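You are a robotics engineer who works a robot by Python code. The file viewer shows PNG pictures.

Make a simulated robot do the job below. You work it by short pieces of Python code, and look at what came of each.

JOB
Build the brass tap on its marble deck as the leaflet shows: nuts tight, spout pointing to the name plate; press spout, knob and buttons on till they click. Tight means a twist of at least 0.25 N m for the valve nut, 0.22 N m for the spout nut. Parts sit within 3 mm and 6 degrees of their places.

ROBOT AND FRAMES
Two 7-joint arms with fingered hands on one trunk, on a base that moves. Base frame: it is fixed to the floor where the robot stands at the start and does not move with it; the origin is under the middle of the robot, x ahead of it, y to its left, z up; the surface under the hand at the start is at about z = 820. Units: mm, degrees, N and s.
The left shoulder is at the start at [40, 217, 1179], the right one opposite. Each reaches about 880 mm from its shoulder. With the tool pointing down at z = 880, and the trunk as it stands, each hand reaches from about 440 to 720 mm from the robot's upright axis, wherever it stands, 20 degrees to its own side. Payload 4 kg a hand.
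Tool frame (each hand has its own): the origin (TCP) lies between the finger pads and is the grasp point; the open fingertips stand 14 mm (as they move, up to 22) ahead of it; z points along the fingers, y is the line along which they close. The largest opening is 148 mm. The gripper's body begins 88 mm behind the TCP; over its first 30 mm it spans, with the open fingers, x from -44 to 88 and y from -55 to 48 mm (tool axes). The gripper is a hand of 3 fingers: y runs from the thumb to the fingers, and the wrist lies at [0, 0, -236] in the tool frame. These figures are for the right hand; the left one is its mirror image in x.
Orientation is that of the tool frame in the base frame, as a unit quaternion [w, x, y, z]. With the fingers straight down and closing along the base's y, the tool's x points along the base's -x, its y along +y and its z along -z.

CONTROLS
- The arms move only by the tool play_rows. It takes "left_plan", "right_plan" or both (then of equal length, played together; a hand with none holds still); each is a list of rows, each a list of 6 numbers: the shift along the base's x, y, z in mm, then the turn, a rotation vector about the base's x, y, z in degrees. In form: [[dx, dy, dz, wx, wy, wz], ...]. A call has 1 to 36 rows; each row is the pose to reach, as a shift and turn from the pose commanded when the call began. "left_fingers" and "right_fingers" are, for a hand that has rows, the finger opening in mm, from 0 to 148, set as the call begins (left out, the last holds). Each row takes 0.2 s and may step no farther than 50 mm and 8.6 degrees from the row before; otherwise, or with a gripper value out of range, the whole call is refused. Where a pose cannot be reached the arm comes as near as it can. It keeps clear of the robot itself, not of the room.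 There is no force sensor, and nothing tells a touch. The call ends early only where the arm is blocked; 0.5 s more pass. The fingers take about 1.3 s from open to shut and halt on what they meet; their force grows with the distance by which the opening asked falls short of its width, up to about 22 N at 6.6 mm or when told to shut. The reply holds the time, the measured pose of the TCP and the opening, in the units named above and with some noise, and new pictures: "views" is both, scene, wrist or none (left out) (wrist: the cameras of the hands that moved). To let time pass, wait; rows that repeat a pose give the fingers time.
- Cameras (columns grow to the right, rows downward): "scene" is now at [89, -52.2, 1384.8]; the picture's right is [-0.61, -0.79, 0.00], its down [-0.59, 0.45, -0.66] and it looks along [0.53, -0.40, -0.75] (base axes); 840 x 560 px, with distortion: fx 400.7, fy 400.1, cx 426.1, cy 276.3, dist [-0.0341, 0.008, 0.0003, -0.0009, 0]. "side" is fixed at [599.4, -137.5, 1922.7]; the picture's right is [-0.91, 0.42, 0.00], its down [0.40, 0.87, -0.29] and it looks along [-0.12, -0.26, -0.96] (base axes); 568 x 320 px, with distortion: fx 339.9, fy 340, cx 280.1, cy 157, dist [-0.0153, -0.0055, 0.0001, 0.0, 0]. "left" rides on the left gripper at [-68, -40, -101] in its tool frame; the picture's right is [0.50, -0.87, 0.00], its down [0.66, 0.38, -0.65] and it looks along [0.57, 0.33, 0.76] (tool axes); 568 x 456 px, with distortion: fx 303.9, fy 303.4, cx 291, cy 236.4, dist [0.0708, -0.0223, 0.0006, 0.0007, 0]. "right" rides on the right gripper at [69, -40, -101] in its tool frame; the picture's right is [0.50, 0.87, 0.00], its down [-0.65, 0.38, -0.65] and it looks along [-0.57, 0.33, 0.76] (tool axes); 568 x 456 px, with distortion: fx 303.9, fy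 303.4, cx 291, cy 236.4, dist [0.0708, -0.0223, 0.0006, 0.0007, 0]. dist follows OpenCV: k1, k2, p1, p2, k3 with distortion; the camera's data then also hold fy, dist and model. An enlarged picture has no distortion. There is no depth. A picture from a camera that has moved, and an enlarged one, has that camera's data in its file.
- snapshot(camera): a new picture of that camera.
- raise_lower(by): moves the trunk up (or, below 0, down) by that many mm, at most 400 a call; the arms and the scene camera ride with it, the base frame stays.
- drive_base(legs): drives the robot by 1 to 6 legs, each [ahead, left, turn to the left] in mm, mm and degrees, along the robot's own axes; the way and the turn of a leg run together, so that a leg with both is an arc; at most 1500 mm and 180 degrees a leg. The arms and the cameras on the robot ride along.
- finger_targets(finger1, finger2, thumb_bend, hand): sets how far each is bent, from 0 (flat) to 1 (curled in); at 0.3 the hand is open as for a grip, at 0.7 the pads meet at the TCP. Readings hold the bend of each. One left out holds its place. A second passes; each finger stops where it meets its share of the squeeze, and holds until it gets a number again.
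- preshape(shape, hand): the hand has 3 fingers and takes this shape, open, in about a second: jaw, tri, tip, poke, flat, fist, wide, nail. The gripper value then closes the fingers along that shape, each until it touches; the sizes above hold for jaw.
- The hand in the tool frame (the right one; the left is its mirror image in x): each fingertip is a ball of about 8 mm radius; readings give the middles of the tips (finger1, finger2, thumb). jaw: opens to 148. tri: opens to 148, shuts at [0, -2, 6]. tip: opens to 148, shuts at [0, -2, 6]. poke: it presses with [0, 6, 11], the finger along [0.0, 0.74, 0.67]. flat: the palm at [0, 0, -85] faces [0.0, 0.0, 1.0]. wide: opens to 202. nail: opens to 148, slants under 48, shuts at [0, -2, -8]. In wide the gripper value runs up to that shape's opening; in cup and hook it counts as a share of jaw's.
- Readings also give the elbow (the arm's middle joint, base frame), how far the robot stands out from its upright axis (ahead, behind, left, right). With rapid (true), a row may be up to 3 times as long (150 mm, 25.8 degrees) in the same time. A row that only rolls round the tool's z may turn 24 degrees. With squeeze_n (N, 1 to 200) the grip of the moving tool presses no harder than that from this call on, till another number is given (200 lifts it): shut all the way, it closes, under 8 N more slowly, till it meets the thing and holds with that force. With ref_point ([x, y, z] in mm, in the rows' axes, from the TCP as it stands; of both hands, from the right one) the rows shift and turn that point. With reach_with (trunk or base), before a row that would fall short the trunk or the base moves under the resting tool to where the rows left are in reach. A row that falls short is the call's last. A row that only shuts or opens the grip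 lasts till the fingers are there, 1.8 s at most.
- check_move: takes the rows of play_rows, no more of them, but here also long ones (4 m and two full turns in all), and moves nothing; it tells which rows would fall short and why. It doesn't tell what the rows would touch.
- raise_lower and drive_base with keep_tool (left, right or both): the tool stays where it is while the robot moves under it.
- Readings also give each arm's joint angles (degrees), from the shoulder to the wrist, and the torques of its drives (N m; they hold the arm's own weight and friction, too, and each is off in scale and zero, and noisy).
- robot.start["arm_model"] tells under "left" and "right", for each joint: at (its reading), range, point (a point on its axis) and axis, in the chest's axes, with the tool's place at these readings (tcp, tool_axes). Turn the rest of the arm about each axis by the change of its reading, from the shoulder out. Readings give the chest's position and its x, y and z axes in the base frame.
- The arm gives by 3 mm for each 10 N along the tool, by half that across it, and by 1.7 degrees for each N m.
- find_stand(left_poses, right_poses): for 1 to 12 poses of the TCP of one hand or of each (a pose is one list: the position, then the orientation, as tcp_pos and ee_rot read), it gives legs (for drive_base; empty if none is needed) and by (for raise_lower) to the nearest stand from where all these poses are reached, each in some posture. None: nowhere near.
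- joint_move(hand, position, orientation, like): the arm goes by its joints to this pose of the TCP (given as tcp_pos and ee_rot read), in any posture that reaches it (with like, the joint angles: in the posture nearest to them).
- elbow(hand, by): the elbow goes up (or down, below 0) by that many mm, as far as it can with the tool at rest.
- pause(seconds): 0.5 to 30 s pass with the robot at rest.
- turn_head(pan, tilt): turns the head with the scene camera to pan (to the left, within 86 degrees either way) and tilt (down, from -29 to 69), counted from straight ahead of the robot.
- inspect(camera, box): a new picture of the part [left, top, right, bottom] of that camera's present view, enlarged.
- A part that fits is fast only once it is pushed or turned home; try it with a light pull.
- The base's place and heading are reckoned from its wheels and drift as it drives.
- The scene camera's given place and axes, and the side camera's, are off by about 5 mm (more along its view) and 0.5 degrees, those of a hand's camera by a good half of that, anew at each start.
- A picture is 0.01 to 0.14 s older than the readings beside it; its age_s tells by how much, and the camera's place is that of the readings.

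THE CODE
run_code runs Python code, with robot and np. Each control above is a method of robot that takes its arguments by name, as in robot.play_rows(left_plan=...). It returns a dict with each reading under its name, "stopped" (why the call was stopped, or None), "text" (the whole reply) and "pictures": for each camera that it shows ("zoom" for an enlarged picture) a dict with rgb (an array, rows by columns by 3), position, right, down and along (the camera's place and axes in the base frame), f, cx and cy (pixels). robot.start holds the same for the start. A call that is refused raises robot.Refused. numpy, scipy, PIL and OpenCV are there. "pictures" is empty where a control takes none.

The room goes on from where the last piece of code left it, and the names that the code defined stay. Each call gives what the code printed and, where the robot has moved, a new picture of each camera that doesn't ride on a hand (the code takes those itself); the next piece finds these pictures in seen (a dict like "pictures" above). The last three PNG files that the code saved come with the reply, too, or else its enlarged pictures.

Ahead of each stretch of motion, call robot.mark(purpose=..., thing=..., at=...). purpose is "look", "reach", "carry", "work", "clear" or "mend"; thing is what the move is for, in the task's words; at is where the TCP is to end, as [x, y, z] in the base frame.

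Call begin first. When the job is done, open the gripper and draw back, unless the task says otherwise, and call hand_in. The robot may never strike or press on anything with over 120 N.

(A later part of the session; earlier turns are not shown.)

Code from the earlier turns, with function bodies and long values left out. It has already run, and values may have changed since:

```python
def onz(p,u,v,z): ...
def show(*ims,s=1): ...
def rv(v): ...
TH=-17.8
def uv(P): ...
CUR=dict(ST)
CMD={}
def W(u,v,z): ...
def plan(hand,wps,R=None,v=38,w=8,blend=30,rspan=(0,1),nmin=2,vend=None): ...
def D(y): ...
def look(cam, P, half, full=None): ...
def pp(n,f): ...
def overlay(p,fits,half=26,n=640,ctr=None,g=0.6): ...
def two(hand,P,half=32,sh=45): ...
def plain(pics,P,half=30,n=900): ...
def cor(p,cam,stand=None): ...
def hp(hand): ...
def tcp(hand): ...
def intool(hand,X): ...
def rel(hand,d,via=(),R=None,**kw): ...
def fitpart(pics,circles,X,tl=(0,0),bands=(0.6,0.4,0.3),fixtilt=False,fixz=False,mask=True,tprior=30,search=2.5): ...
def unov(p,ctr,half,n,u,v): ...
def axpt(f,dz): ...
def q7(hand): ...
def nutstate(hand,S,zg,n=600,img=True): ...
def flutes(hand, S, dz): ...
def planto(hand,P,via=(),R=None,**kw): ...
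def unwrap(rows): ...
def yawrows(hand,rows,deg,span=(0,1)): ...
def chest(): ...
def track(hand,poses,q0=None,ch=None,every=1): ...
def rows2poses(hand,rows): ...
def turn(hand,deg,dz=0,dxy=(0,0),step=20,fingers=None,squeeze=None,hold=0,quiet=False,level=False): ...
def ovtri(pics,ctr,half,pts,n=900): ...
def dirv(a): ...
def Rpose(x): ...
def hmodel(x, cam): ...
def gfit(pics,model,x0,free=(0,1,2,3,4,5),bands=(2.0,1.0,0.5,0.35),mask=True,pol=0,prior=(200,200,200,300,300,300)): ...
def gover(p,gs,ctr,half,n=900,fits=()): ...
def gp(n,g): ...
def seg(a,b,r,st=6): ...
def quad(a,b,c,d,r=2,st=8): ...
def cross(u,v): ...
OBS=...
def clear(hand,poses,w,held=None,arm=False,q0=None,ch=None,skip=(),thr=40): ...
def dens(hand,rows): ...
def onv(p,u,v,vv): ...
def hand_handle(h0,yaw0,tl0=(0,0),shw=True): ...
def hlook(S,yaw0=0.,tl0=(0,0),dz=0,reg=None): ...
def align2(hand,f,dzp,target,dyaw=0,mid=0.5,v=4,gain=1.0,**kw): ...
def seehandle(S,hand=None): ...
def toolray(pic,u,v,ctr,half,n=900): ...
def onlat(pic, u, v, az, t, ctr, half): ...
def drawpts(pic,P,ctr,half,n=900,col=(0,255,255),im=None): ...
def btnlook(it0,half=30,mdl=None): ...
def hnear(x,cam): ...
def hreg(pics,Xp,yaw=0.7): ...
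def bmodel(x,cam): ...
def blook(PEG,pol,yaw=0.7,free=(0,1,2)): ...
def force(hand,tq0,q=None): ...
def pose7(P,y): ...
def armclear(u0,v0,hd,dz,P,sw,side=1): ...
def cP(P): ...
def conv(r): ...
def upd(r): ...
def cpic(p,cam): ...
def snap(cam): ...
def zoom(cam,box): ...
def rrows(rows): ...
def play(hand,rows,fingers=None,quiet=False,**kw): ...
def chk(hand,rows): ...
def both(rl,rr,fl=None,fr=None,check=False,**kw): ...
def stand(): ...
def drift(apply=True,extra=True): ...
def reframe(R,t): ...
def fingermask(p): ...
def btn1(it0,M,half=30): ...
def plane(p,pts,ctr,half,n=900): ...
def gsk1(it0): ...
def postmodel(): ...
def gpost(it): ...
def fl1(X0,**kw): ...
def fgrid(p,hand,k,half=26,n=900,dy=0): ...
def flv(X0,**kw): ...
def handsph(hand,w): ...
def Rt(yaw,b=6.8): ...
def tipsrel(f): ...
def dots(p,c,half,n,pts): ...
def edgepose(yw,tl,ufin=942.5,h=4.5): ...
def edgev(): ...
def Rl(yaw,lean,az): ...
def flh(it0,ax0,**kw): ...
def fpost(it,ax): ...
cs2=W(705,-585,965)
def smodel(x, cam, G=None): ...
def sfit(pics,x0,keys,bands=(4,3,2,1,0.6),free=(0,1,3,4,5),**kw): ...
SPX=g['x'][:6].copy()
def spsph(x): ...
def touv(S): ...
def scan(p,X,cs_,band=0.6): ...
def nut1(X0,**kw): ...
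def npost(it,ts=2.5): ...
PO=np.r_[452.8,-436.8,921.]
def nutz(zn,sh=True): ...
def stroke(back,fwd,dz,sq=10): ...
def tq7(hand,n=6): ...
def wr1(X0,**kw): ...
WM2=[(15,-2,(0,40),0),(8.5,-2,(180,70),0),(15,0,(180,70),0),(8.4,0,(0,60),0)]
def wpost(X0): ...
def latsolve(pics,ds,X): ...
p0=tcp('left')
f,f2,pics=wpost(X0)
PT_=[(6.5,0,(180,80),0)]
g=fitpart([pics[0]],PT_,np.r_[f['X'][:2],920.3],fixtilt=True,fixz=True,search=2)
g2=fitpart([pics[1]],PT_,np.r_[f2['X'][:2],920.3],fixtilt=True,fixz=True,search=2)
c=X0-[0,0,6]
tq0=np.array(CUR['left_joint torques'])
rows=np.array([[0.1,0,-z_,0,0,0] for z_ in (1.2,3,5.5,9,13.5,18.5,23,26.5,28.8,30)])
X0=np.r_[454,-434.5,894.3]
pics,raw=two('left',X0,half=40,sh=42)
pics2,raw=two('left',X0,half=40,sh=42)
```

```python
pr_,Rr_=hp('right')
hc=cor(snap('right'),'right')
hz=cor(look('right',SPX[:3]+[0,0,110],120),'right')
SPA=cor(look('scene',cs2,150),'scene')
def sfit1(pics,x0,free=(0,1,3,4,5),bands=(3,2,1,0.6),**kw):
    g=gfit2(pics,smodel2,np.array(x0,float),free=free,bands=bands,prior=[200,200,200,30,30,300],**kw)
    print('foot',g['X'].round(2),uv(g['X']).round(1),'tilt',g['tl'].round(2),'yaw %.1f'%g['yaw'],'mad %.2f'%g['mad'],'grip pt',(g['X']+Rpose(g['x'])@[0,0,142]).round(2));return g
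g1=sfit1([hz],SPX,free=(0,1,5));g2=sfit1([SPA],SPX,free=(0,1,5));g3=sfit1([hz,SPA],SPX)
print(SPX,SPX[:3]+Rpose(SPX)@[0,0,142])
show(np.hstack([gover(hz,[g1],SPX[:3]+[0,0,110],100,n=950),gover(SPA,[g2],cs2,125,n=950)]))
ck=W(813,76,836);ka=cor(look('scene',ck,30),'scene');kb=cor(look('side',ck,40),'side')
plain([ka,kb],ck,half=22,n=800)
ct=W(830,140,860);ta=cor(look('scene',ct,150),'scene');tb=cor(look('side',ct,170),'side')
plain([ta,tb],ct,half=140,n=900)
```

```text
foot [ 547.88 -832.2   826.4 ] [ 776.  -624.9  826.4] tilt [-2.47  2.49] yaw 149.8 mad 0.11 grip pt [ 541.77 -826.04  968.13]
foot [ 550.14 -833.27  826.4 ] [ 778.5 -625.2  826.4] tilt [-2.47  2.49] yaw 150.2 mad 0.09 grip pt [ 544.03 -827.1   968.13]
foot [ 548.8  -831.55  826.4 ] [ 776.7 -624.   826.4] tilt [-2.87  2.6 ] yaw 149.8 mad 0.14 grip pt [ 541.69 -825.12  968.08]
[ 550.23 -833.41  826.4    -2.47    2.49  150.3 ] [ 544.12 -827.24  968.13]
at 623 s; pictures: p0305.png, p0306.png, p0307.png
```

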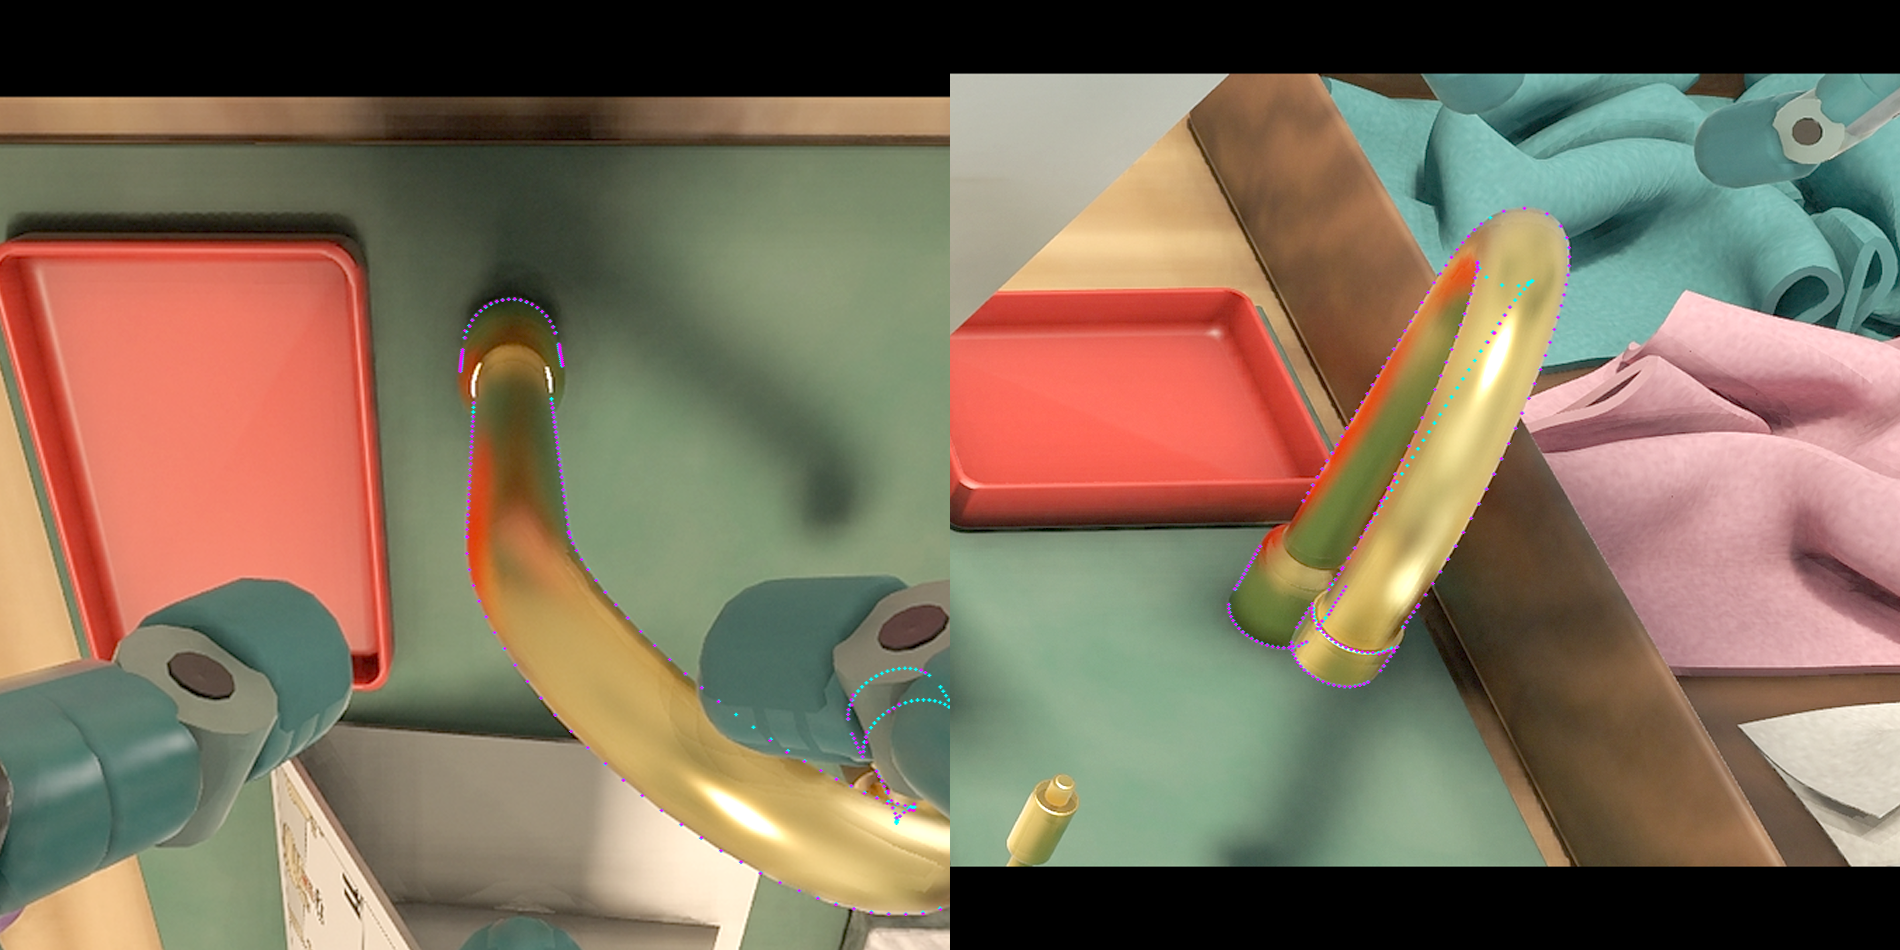

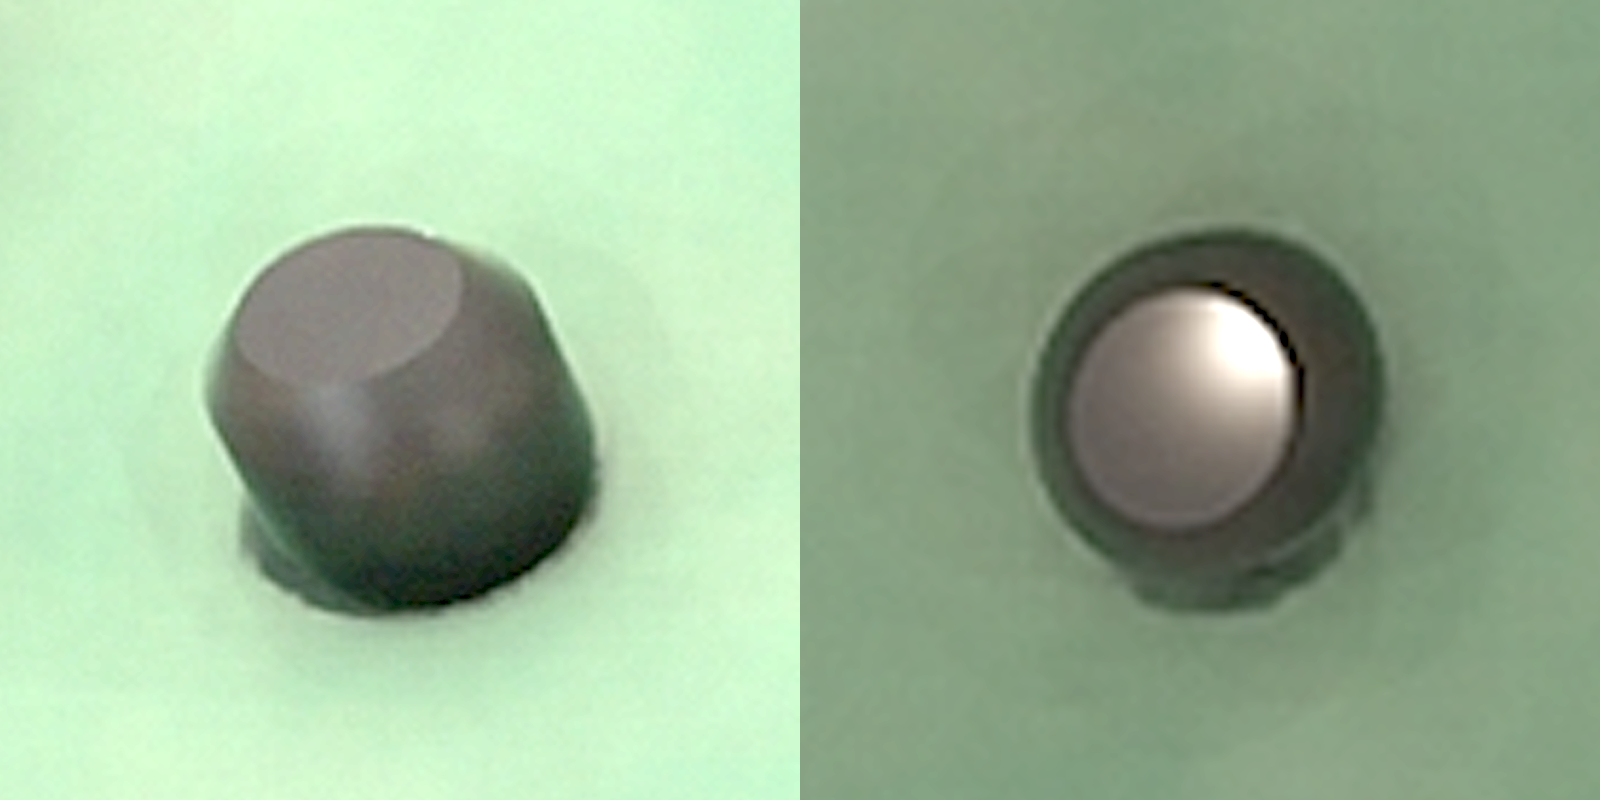

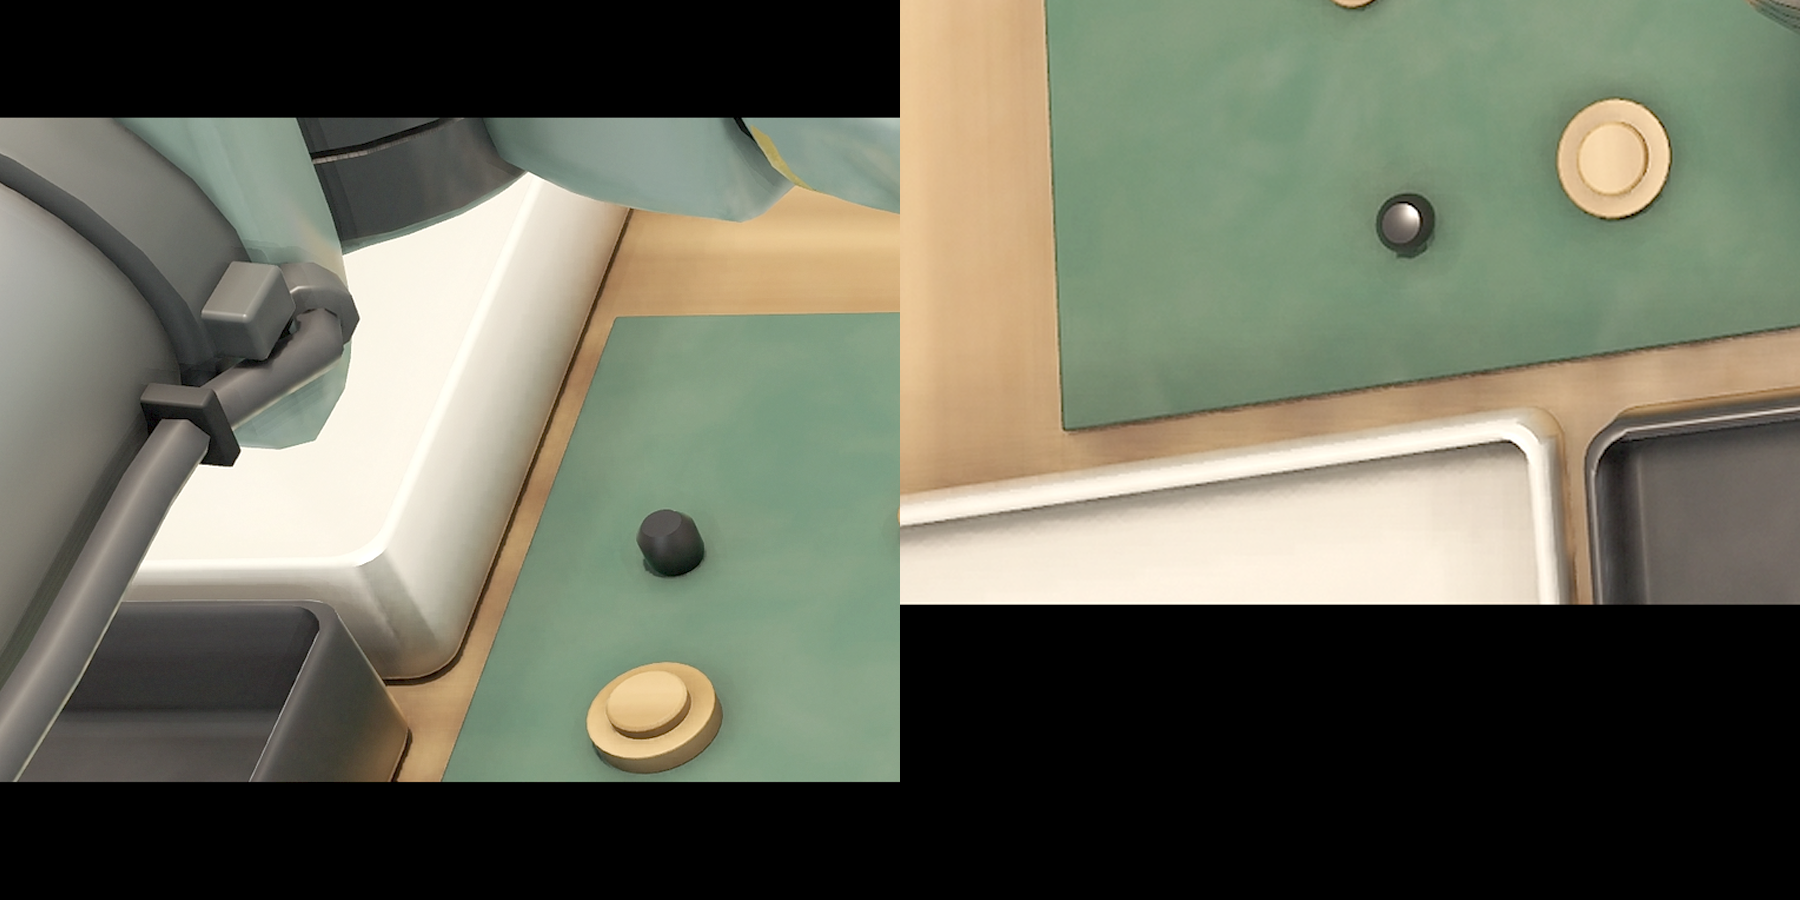

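```python
T1,e=ovtri([ta,tb],ct,140,[(372,556),(1515,430)],n=900);print('white tray rim',uv(T1),e)
zt=T1[2];A=uv(onz(ta,*unov(ta,ct,140,900,385,520),zt));B=uv(onz(ta,*unov(ta,ct,140,900,520,190),zt));print(A,B)
OBS['whitetray']=seg(A-[20,0,0],B,7)
KN,e=ovtri([ka,kb],ck,22,[(348,306),(1183,407)],n=800);print('knob top',KN,uv(KN),e)
SPX=g3['x'].copy();SPX[:2]=(g1['x'][:2]+g3['x'][:2])/2;SPX[3:5]=[-2.7,2.55];SPX[5]=149.9;OBS['spout']=touv(spsph(SPX))
Rs=Rpose(SPX);G=SPX[:3]+Rs@[0.3,0,150];Rg=rv(np.radians([-SPX[4],SPX[3],0.]))@D(SPX[5]-90)
rr=planto('right',G,via=[G+Rs@[0,0,60]],R=Rg,v=9,w=2,blend=15,rspan=(0,0.4))
p=tcp('left');RK=Rl(90,3.5,0)
rl=planto('left',np.r_[KN[:2],860],via=[np.r_[p[:2],960],W(566,-100,960),W(670,40,925),W(795,74,885)],R=RK,v=34,w=3,blend=35,rspan=(0.3,0.9))
print(len(rl),len(rr))
clear('left',rows2poses('left',rl),41,arm=True);clear('left',[(np.r_[KN[:2],829],RK)],30,arm=True)
clear('right',rows2poses('right',rr),50,arm=True);both(rl,rr,check=True);print(rl[:4].round(1))
```

```text
white tray rim [776.03 140.88 870.93] [1.3728986468681432, 1.3728986468681783]
[789.66 142.71 870.93] [942.79 145.81 870.93]
knob top [ 796.8  -175.98  844.05] [812.45  76.02 844.05] [0.008603037700468356, 0.008603037700630508]
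19 12
{'blacktray': (26.2, 18, [786, 125, 886]), 'valveL': (27.7, 5, [551, -176, 967]), 'post': (9.7, 0, [594, -277, 923]), 'valveR': (28.2, 0, [539, -321, 929]), 'knob': (22.3, 18, [843, 75, 865]), 'flange': (39.3, 0, [594, -277, 923]), 'whitetray': (4.8, 18, [787, 122, 880])}
{'blacktray': (17.2, 0, [784, 130, 873]), 'white': (32.3, 0, [791, 37, 843]), 'knob': (2.8, 0, [801, 55, 838]), 'whitetray': (-4.4, 0, [784, 130, 873])}
{'spout': (11.4, 5, [766, -582, 1004])}
19 every row is in reach
[[-0.   0.2 13.2  0.   0.   0. ]
 [ 0.4  1.9 39.6  0.   0.   0. ]
 [ 8.4 26.  56.8  0.   0.   0. ]
 [18.9 57.3 56.9  0.   0.   0. ]]
at 623 s; pictures: scene, side
```

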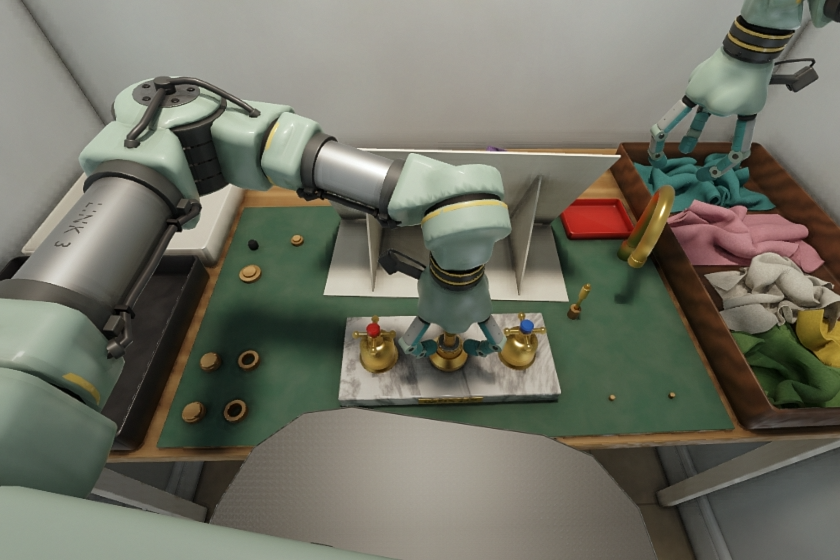

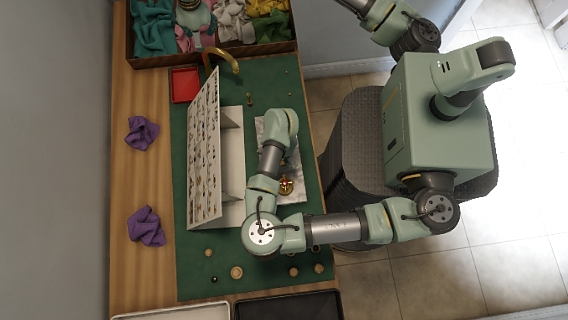

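```python
RK=Rl(120,3.5,30);p=tcp('left')
rl=planto('left',np.r_[KN[:2],862],via=[np.r_[p[:2],960],W(566,-100,960),W(670,40,925),W(795,74,887)],R=RK,v=34,w=4,blend=30,rspan=(0.3,0.9))
c1=clear('left',rows2poses('left',rl),41,arm=True);c2=clear('left',[(np.r_[KN[:2],829],RK)],30,arm=True)
if min(v[0] for v in c1.values())>6:
    robot.mark(purpose='reach',thing='spout (left hand on to the knob)',at=[float(x) for x in G])
    both(rl,rr)
    hz=cor(look('right',G-[0,0,25],75),'right');SPA=cor(look('scene',G-[0,0,30],130),'scene')
    g1=sfit1([hz],SPX,free=(0,1,5));g3=sfit1([hz,SPA],SPX)
    print('intool',intool('right',g1['X']+Rpose(g1['x'])@[0,0,142]))
    show(np.hstack([gover(hz,[g1],G-[0,0,25],65,n=950),gover(SPA,[g3],G-[0,0,30],110,n=950)]))
```

```text
{'blacktray': (35.0, 18, [767, 103, 882]), 'valveL': (27.7, 5, [551, -176, 967]), 'post': (9.7, 0, [594, -277, 923]), 'valveR': (28.2, 0, [539, -321, 929]), 'white': (33.4, 18, [813, 25, 876]), 'knob': (23.6, 18, [839, 90, 867]), 'flange': (39.3, 0, [594, -277, 923]), 'whitetray': (23.1, 18, [767, 103, 882])}
{'blacktray': (27.2, 0, [761, 108, 873]), 'white': (17.0, 0, [813, 28, 849]), 'knob': (2.6, 0, [813, 52, 838]), 'whitetray': (17.5, 0, [761, 108, 873])}
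t=628.1 left p=[ 796.06 -174.94  861.85] lag=[-2.17 -1.78  0.18] yaw'=120.0 tilt=[-3.41 -0.94] w=41.4 q=[  87.   48. -101.   69. -112.   93.   31.] elbow_uv=[ 571.  193. 1162.]
   tips=[[-25.0, 14.1, -7.4], [24.9, 14.9, -8.8], [0.0, -29.5, -9.4]] tq=[18.54, 0.68, 5.97, -0.11, -0.1, -0.12, 0.11]
t=628.1 right p=[ 541.25 -822.16  975.99] lag=[-1.56 -0.93 -0.38] yaw'=59.9 tilt=[ 2.6  -2.53] w=50.6 q=[  98.   33. -100.   61. -116.  103.   16.] elbow_uv=[ 475. -666. 1219.]
   tips=[[28.2, 15.6, 6.0], [-28.7, 16.0, 5.7], [0.6, -33.4, 5.6]] tq=[29.03, -1.27, 4.94, -1.08, -0.06, -0.09, -0.03]
foot [ 547.88 -831.1   826.4 ] [ 775.7 -623.8  826.4] tilt [-2.7   2.55] yaw 150.6 mad 0.16 grip pt [ 541.19 -824.78  968.1 ]
foot [ 548.45 -830.06  826.4 ] [ 775.9 -622.7  826.4] tilt [-2.91  2.33] yaw 149.8 mad 0.16 grip pt [ 541.25 -824.28  968.1 ]
intool [ 1.83 -1.41  7.98]
at 628 s; pictures: scene, side, p0308.png
```

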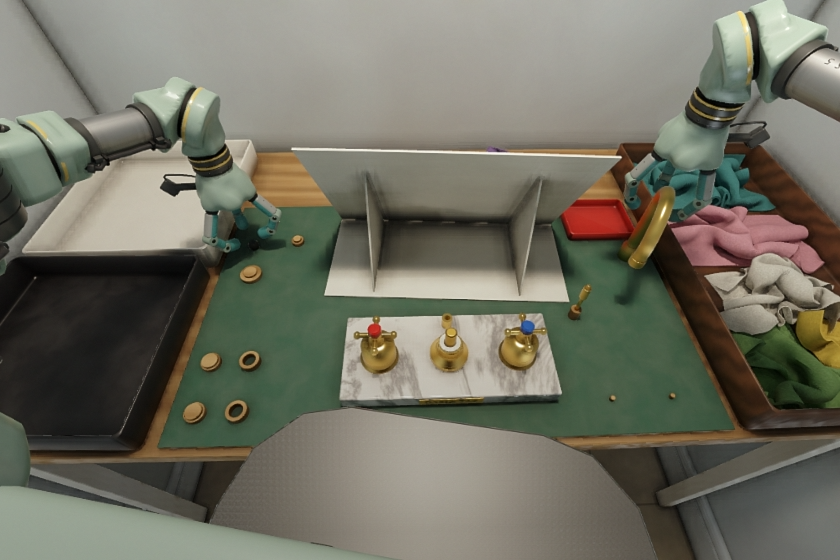

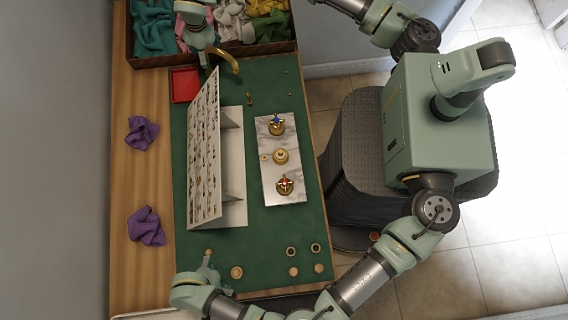

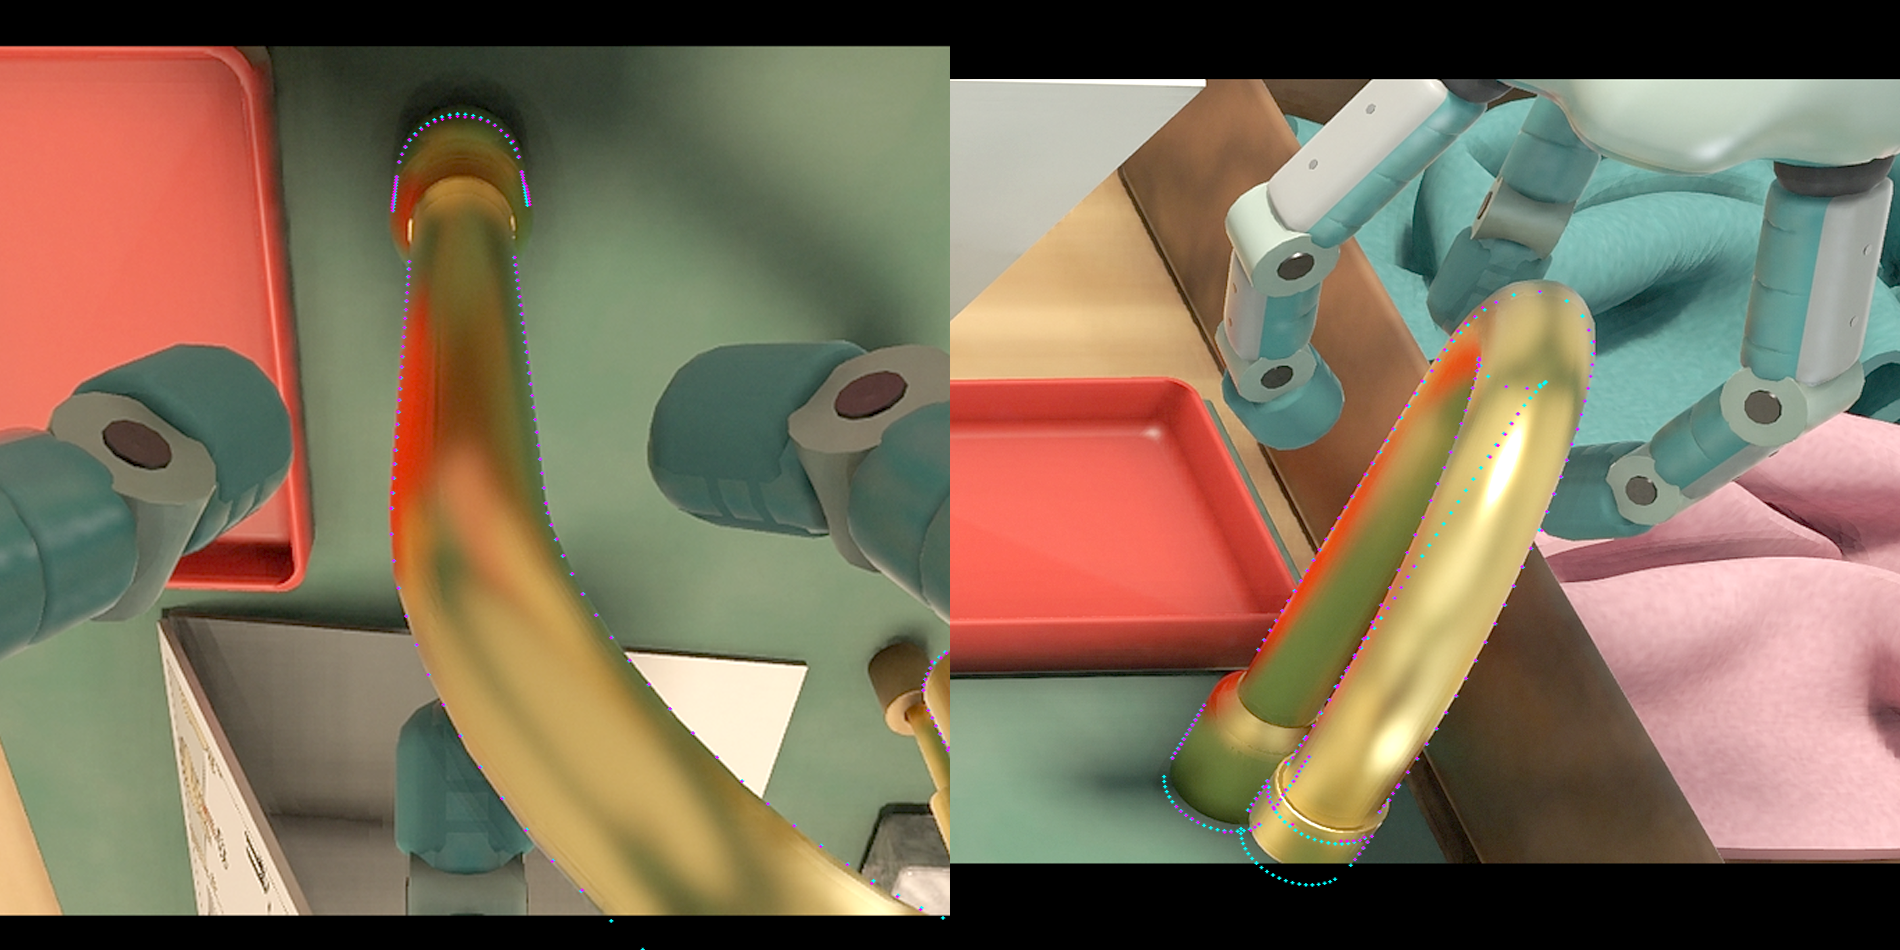

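```python
p,R=hp('right');d=R@np.array([1.4,-1.0,0])
play('right',np.array([np.r_[d*t,0,0,0] for t in (0.5,1,1,1,1,1,1)]),0,squeeze_n=22)
def spin(x):
    p,R=hp('right');Rx=Rpose(x);return R.T@(x[:3]-p),R.T@Rx
def spw(it,Rt,pose=None):
    p,R=hp('right') if pose is None else pose;Rx=R@Rt;z=Rx[:,2];tl=np.degrees(np.arcsin(z[:2]))
    Rz_=rv(np.radians([-tl[1],tl[0],0.])).T@Rx
    return np.r_[p+R@it,tl,np.degrees(np.arctan2(Rz_[1,0],Rz_[0,0]))-TH]
def sphand(x0,scene=True,sh=True):
    c=x0[:3]+Rpose(x0)@[15,0,125];hz=cor(look('right',c,85),'right')
    g1=sfit1([hz],x0,free=(0,1,2,3,4,5),bands=(3,2,1,0.6,0.4));it,Rt=spin(g1['x'])
    print(' foot in tool',it.round(2),'axis in tool',np.degrees(-Rt[:2,2]).round(2),'mouth az in tool %.1f'%np.degrees(np.arctan2(Rt[1,0],Rt[0,0])))
    ims=[gover(hz,[g1],c,70,n=950)];g2=None
    if scene:
        c2=x0[:3]+Rpose(x0)@[45,0,105];S=cor(look('scene',c2,165),'scene');g2=sfit1([S],g1['x'],free=(0,1,2,3,4,5));ims.append(gover(S,[g2],c2,125,n=950))
    if sh: show(np.hstack(ims))
    return g1,g2
gA,gB=sphand(g1['x'],sh=False);tq_on=np.array(CUR['right_joint torques'])
x=gA['x'];robot.mark(purpose='carry',thing='spout',at=[float(PO[0]),float(PO[1]),1080])
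fs=dict(X=x[:3],tl=(gA['tl']+gB['tl'])/2);piv=axpt(fs,12)
ITS,RTS=spin(x)
align2('right',fs,12,piv+[0,0,8],mid=0.5,v=4)
gA,gB=sphand(spw(ITS,RTS));print('force',force('right',tq_on).round(1))
```

```text
t=631.1 right p=[ 541.78 -824.43  974.75] lag=[-0.99 -1.05 -1.34] yaw'=59.9 tilt=[ 2.58 -2.63] w=16.7 q=[  98.   33. -100.   61. -116.  103.   15.] elbow_uv=[ 475. -666. 1219.]
   tips=[[16.4, 9.0, 4.4], [-9.8, 4.6, 5.5], [-0.1, -15.6, 4.8]] tq=[30.92, -0.42, 5.22, -1.25, -0.06, -0.01, -0.02]
foot [ 547.73 -832.98  825.49] [ 776.2 -625.7  825.5] tilt [-2.81  2.4 ] yaw 150.9 mad 0.07 grip pt [ 540.78 -827.03  967.2 ]
 foot in tool [  1.72  -0.73 149.61] axis in tool [-0.32  0.02] mouth az in tool 89.1
foot [ 549.31 -832.14  827.21] [ 777.4 -624.4  827.2] tilt [-2.86  1.67] yaw 150.3 mad 0.08 grip pt [ 542.23 -828.01  968.97]
align shift [ 6.8  -4.88  8.3 ]
t=633.4 right p=[ 548.72 -828.02  984.78] lag=[-0.79 -1.47 -0.13] yaw'=60.1 tilt=[-0.49 -0.52] w=16.8 q=[  98.   28. -102.   49. -114.  108.    6.] elbow_uv=[ 497. -639. 1224.]
   tips=[[16.2, 10.3, 5.3], [-8.4, 6.8, 5.0], [-0.1, -15.6, 4.8]] tq=[33.3, -1.19, 4.42, -1.85, -0.03, 0.05, -0.11]
foot [ 547.94 -832.06  837.05] [ 776.1 -624.7  837.1] tilt [-0.52  0.55] yaw 151.1 mad 0.07 grip pt [ 546.65 -830.7   979.04]
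 foot in tool [  1.45  -2.32 147.76] axis in tool [-0.73 -0.7 ] mouth az in tool 89.0
foot [ 550.61 -833.55  835.26] [ 779.1 -625.3  835.3] tilt [-0.51 -0.27] yaw 149.6 mad 0.06 grip pt [ 549.36 -834.22  977.25]
force [ 0.7 -0.  -1.8]
at 633 s; pictures: scene, side, p0309.png
```

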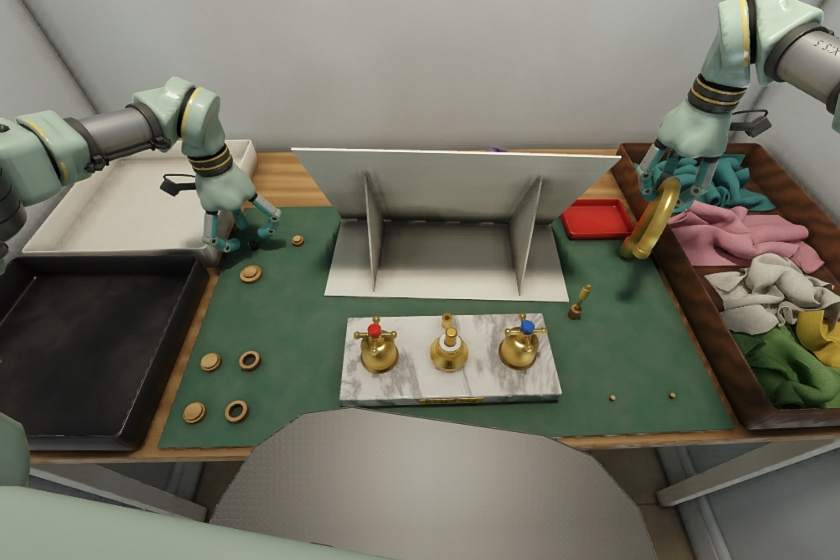

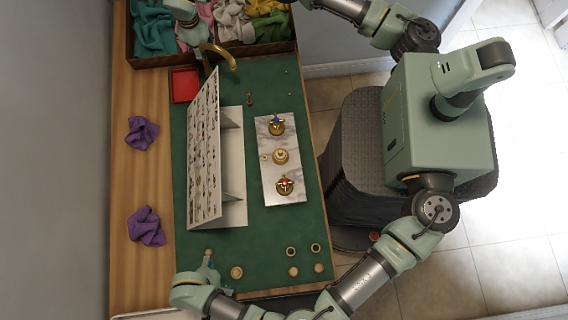

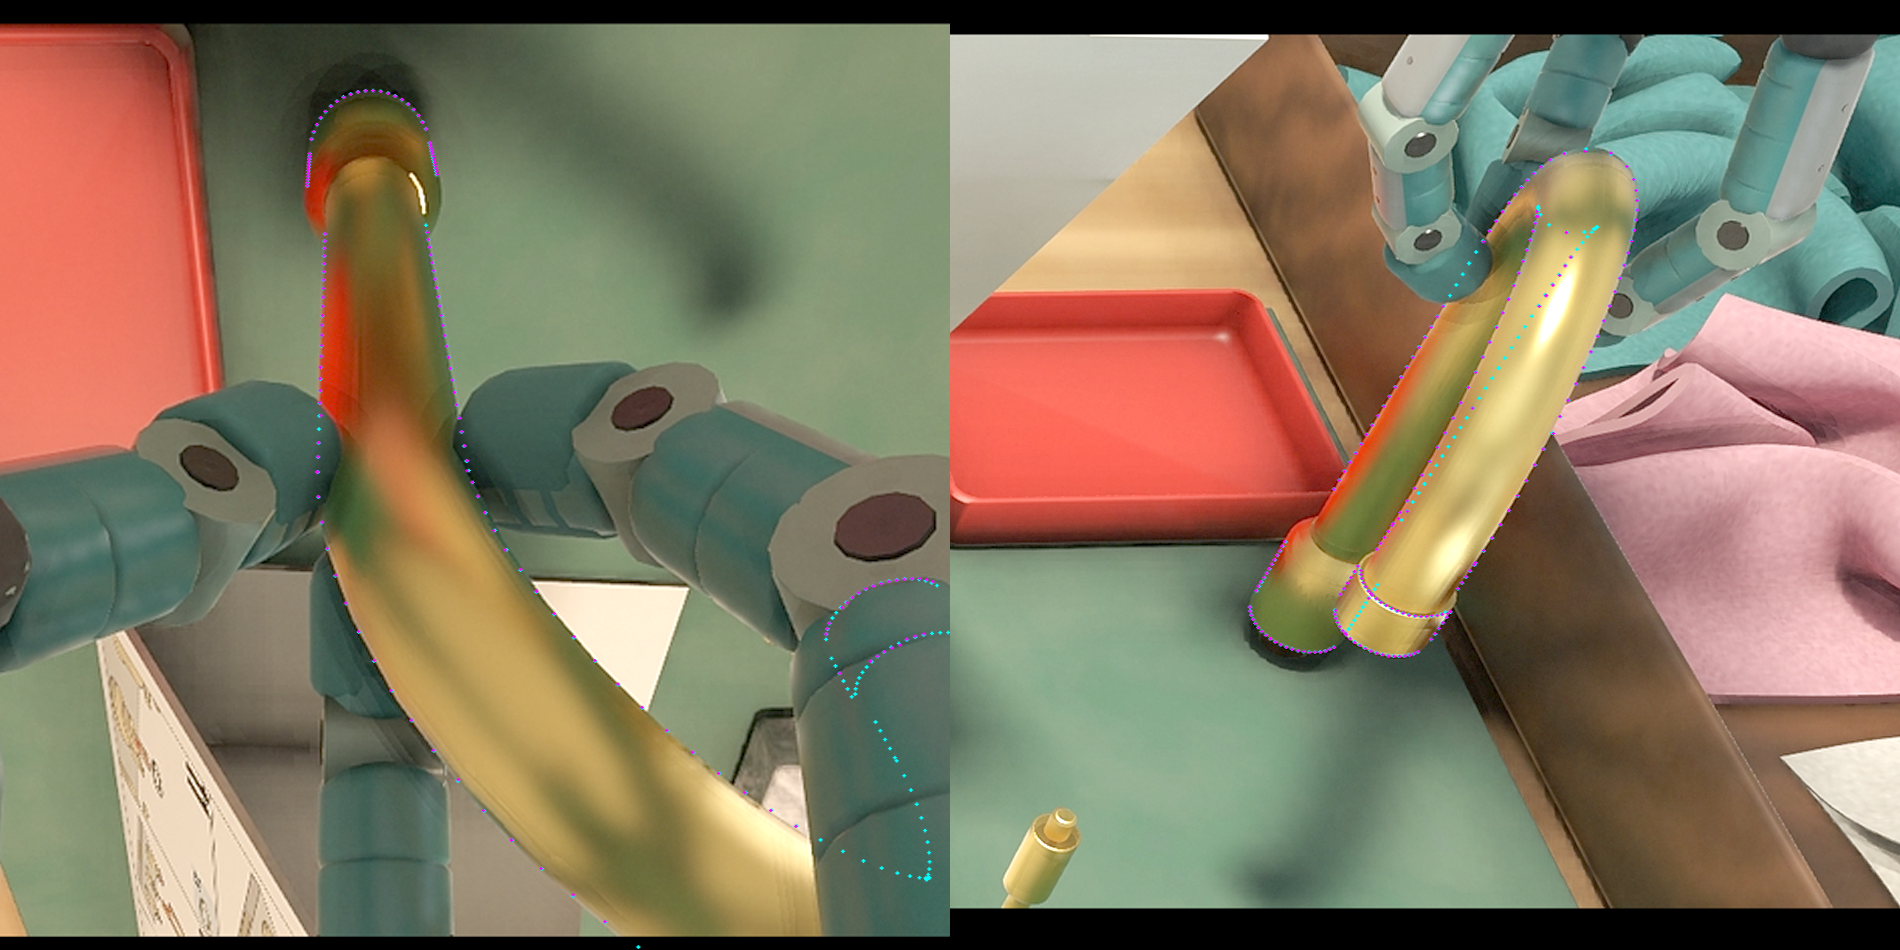

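```python
ITS,RTS=spin(gA['x'])
rows=plan('right',[CMD['right'][0]+[0,0,36]],v=7);r=chk('right',rows)
play('right',rows)
gA,gB=sphand(spw(ITS,RTS));print('force',force('right',tq_on).round(1))
```

```text
8 every row is in reach
t=635.5 right p=[ 549.33 -829.56 1020.13] lag=[-0.49  0.13 -0.63] yaw'=60.1 tilt=[-0.6 -0.6] w=16.8 q=[ 102.   27. -104.   48. -113.  112.    3.] elbow_uv=[ 492. -637. 1246.]
   tips=[[16.2, 10.3, 5.3], [-8.4, 6.8, 5.0], [-0.1, -15.6, 4.8]] tq=[32.98, -0.75, 4.42, -1.6, -0.05, -0.04, 0.0]
foot [ 548.89 -837.02  875.12] [ 778.5 -629.2  875.1] tilt [-0.95  1.35] yaw 150.4 mad 0.08 grip pt [ 546.54 -833.67 1017.06]
 foot in tool [  3.2   -5.12 145.08] axis in tool [-0.64 -1.6 ] mouth az in tool 89.7
foot [ 547.75 -829.79  877.53] [ 775.2 -622.6  877.5] tilt [-1.65  0.63] yaw 150.7 mad 0.20 grip pt [ 543.66 -828.23 1019.47]
force [ 0.3  0.1 -1.3]
at 635 s; pictures: scene, side, p0310.png
```

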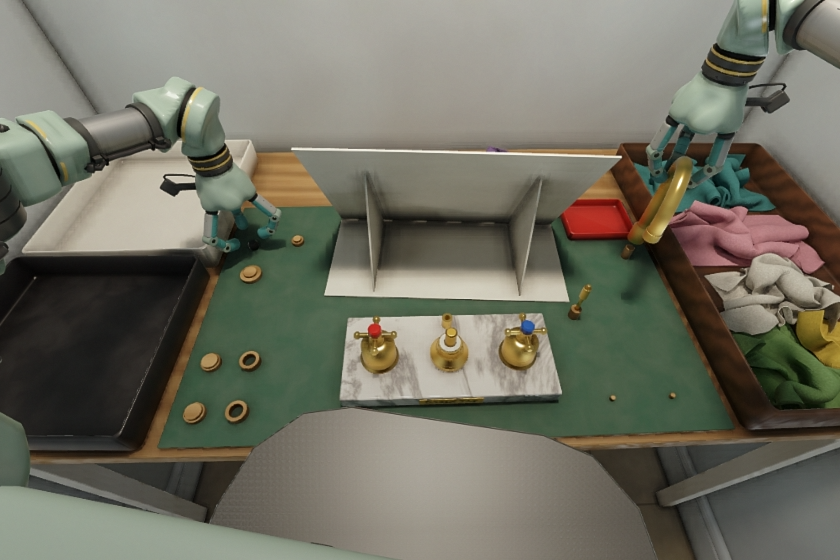

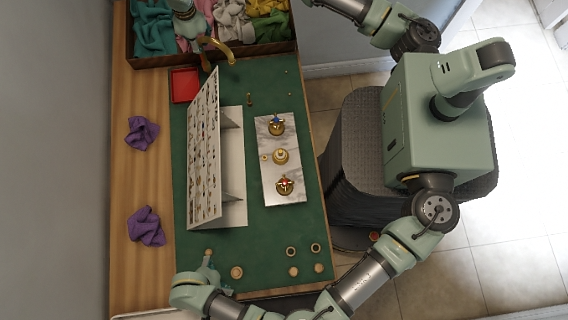

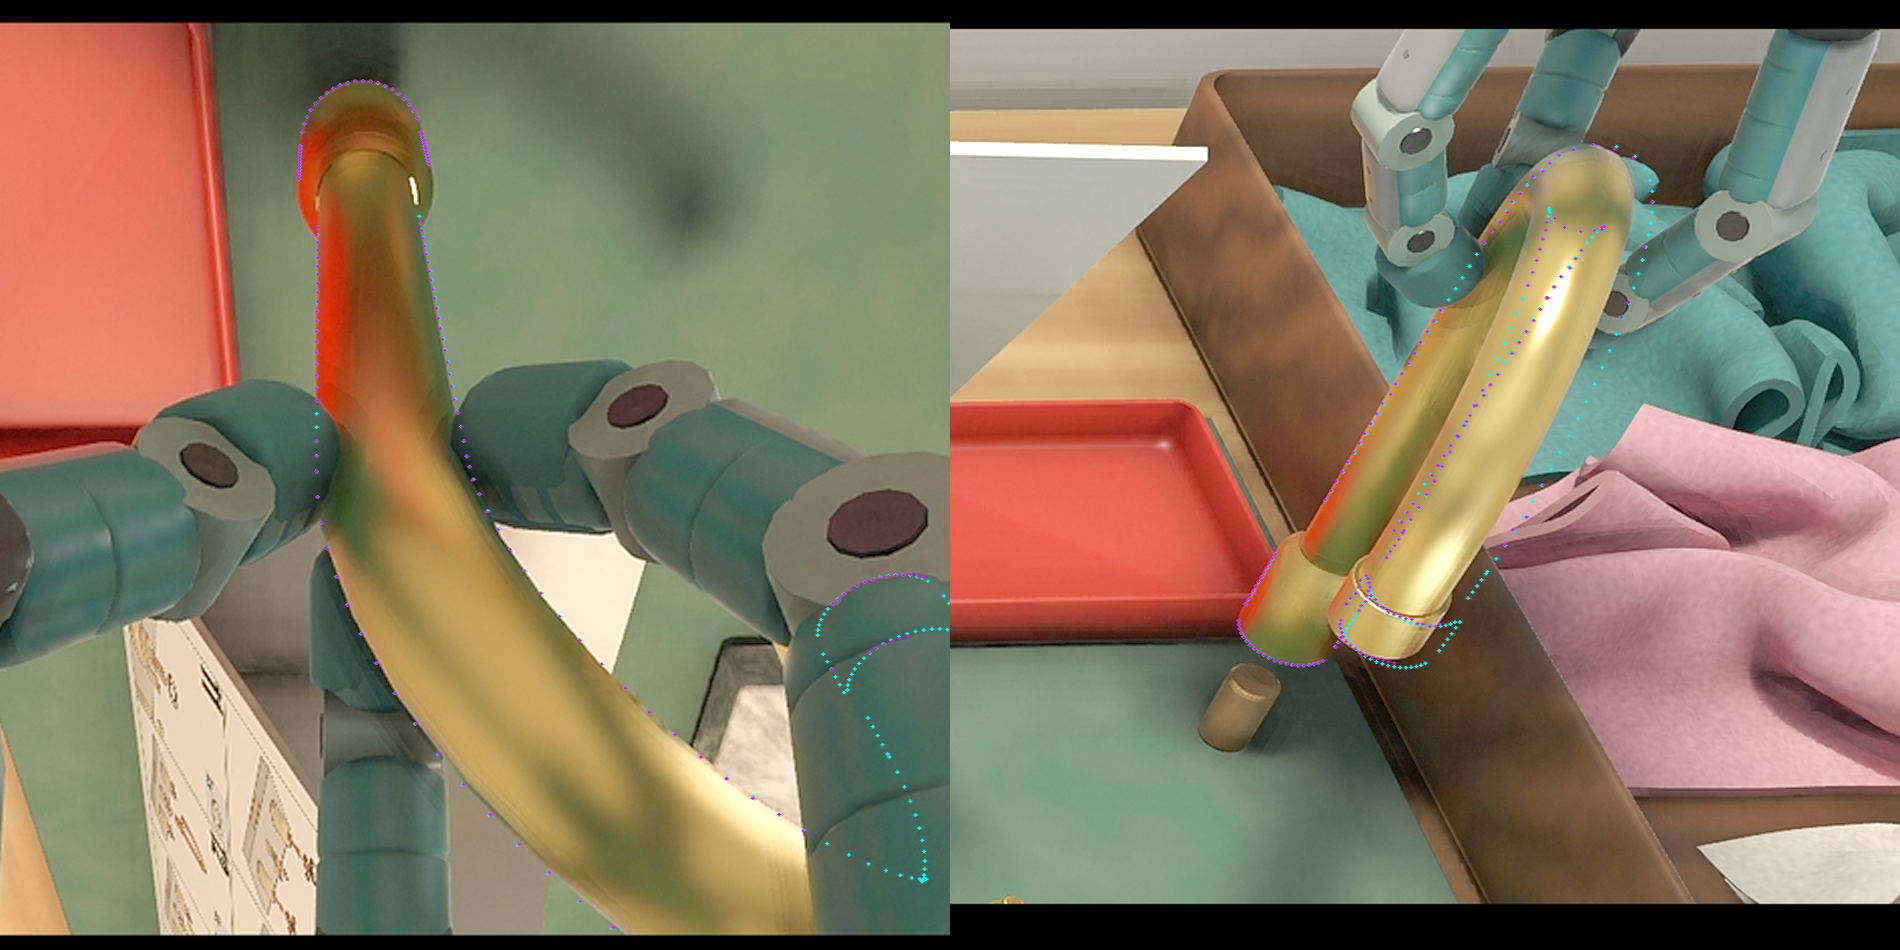

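```python
def smodelK(ks):
    def m(x,cam):
        P,N,K=smodel2(x,cam);s=np.isin(K,ks)
        return P[s],N[s],K[s]
    return m
def sfit1(pics,x0,free=(0,1,3,4,5),bands=(3,2,1,0.6),ks=(0,1,2,3,4,5,6,7),**kw):
    g=gfit2(pics,smodelK(ks),np.array(x0,float),free=free,bands=bands,prior=[200,200,200,30,30,300],**kw)
    print('foot',g['X'].round(2),uv(g['X']).round(1),'tilt',g['tl'].round(2),'yaw %.1f'%g['yaw'],'mad %.2f'%g['mad']);return g
def sphand(x0,free=(0,1,2,3,4,5)):
    c=x0[:3]+Rpose(x0)@[15,0,125];hz=cor(look('right',c,85),'right')
    g1=sfit1([hz],x0,free=free,bands=(3,2,1,0.6,0.4),ks=(0,1,2,5));it,Rt=spin(g1['x'])
    print(' foot in tool',it.round(2),'axis in tool',np.degrees(-Rt[:2,2]).round(2),'mouth az in tool %.1f'%np.degrees(np.arctan2(Rt[1,0],Rt[0,0])))
    return g1,gover(hz,[g1],c,70,n=950)
gA,im=sphand(gA['x']);ITS,RTS=spin(gA['x'])
Rt=Rpose(np.r_[0,0,0,0,0,180.]);Rh=Rt@RTS.T;Pt=np.r_[453.6,-435.4,935]-Rh@ITS
held=spsph(np.r_[0,0,0,0,0,-TH]);held[:,:3]=held[:,:3]@RTS.T+ITS
rows=planto('right',Pt,via=[W(720,-620,1062),W(610,-575,1097),W(572,-440,1098),Pt+[0,0,14]],R=Rh,v=24,w=2.5,blend=60,rspan=(0.2,0.9))
ps_=rows2poses('right',rows);print(len(rows));track('right',ps_,every=5);c=clear('right',ps_,17,held=held,arm=True,skip=('spout',));r=chk('right',rows)
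```

```text
foot [ 549.08 -836.42  872.  ] [ 778.5 -628.5  872. ] tilt [-0.79  1.46] yaw 149.4 mad 0.05
 foot in tool [  2.6   -4.8  148.19] axis in tool [-0.45 -1.58] mouth az in tool 90.7
24
0 [ 770. -621. 1025.] [ 103.   28. -104.   49. -113.  112.    3.] 0.0 elbow [ 493. -635. 1248.]
5 [ 676. -602. 1076.] [ 112.   43. -102.   82. -114.  117.   17.] 0.0 elbow [ 420. -703. 1281.]
10 [ 597. -527. 1097.] [ 115.   46.  -97.  105. -111.  120.   27.] 0.0 elbow [ 400. -715. 1294.]
15 [ 572. -415. 1098.] [ 112.   34.  -90.  112. -107.  117.   38.] 0.0 elbow [ 455. -661. 1301.]
20 [ 566. -300. 1097.] [ 110.   17.  -86.  108. -105.  115.   44.] 0.0 elbow [ 511. -568. 1307.]
23 [ 564. -272. 1083.] [ 108.   13.  -86.  107. -106.  114.   47.] 0.0 elbow [ 523. -543. 1298.]
{'post': (8.5, 23, [564, -276, 945]), 'valveR': (14.3, 17, [569, -374, 959])}
24 every row is in reach
at 635 s; pictures: scene, side, 1941_zoom.png
```

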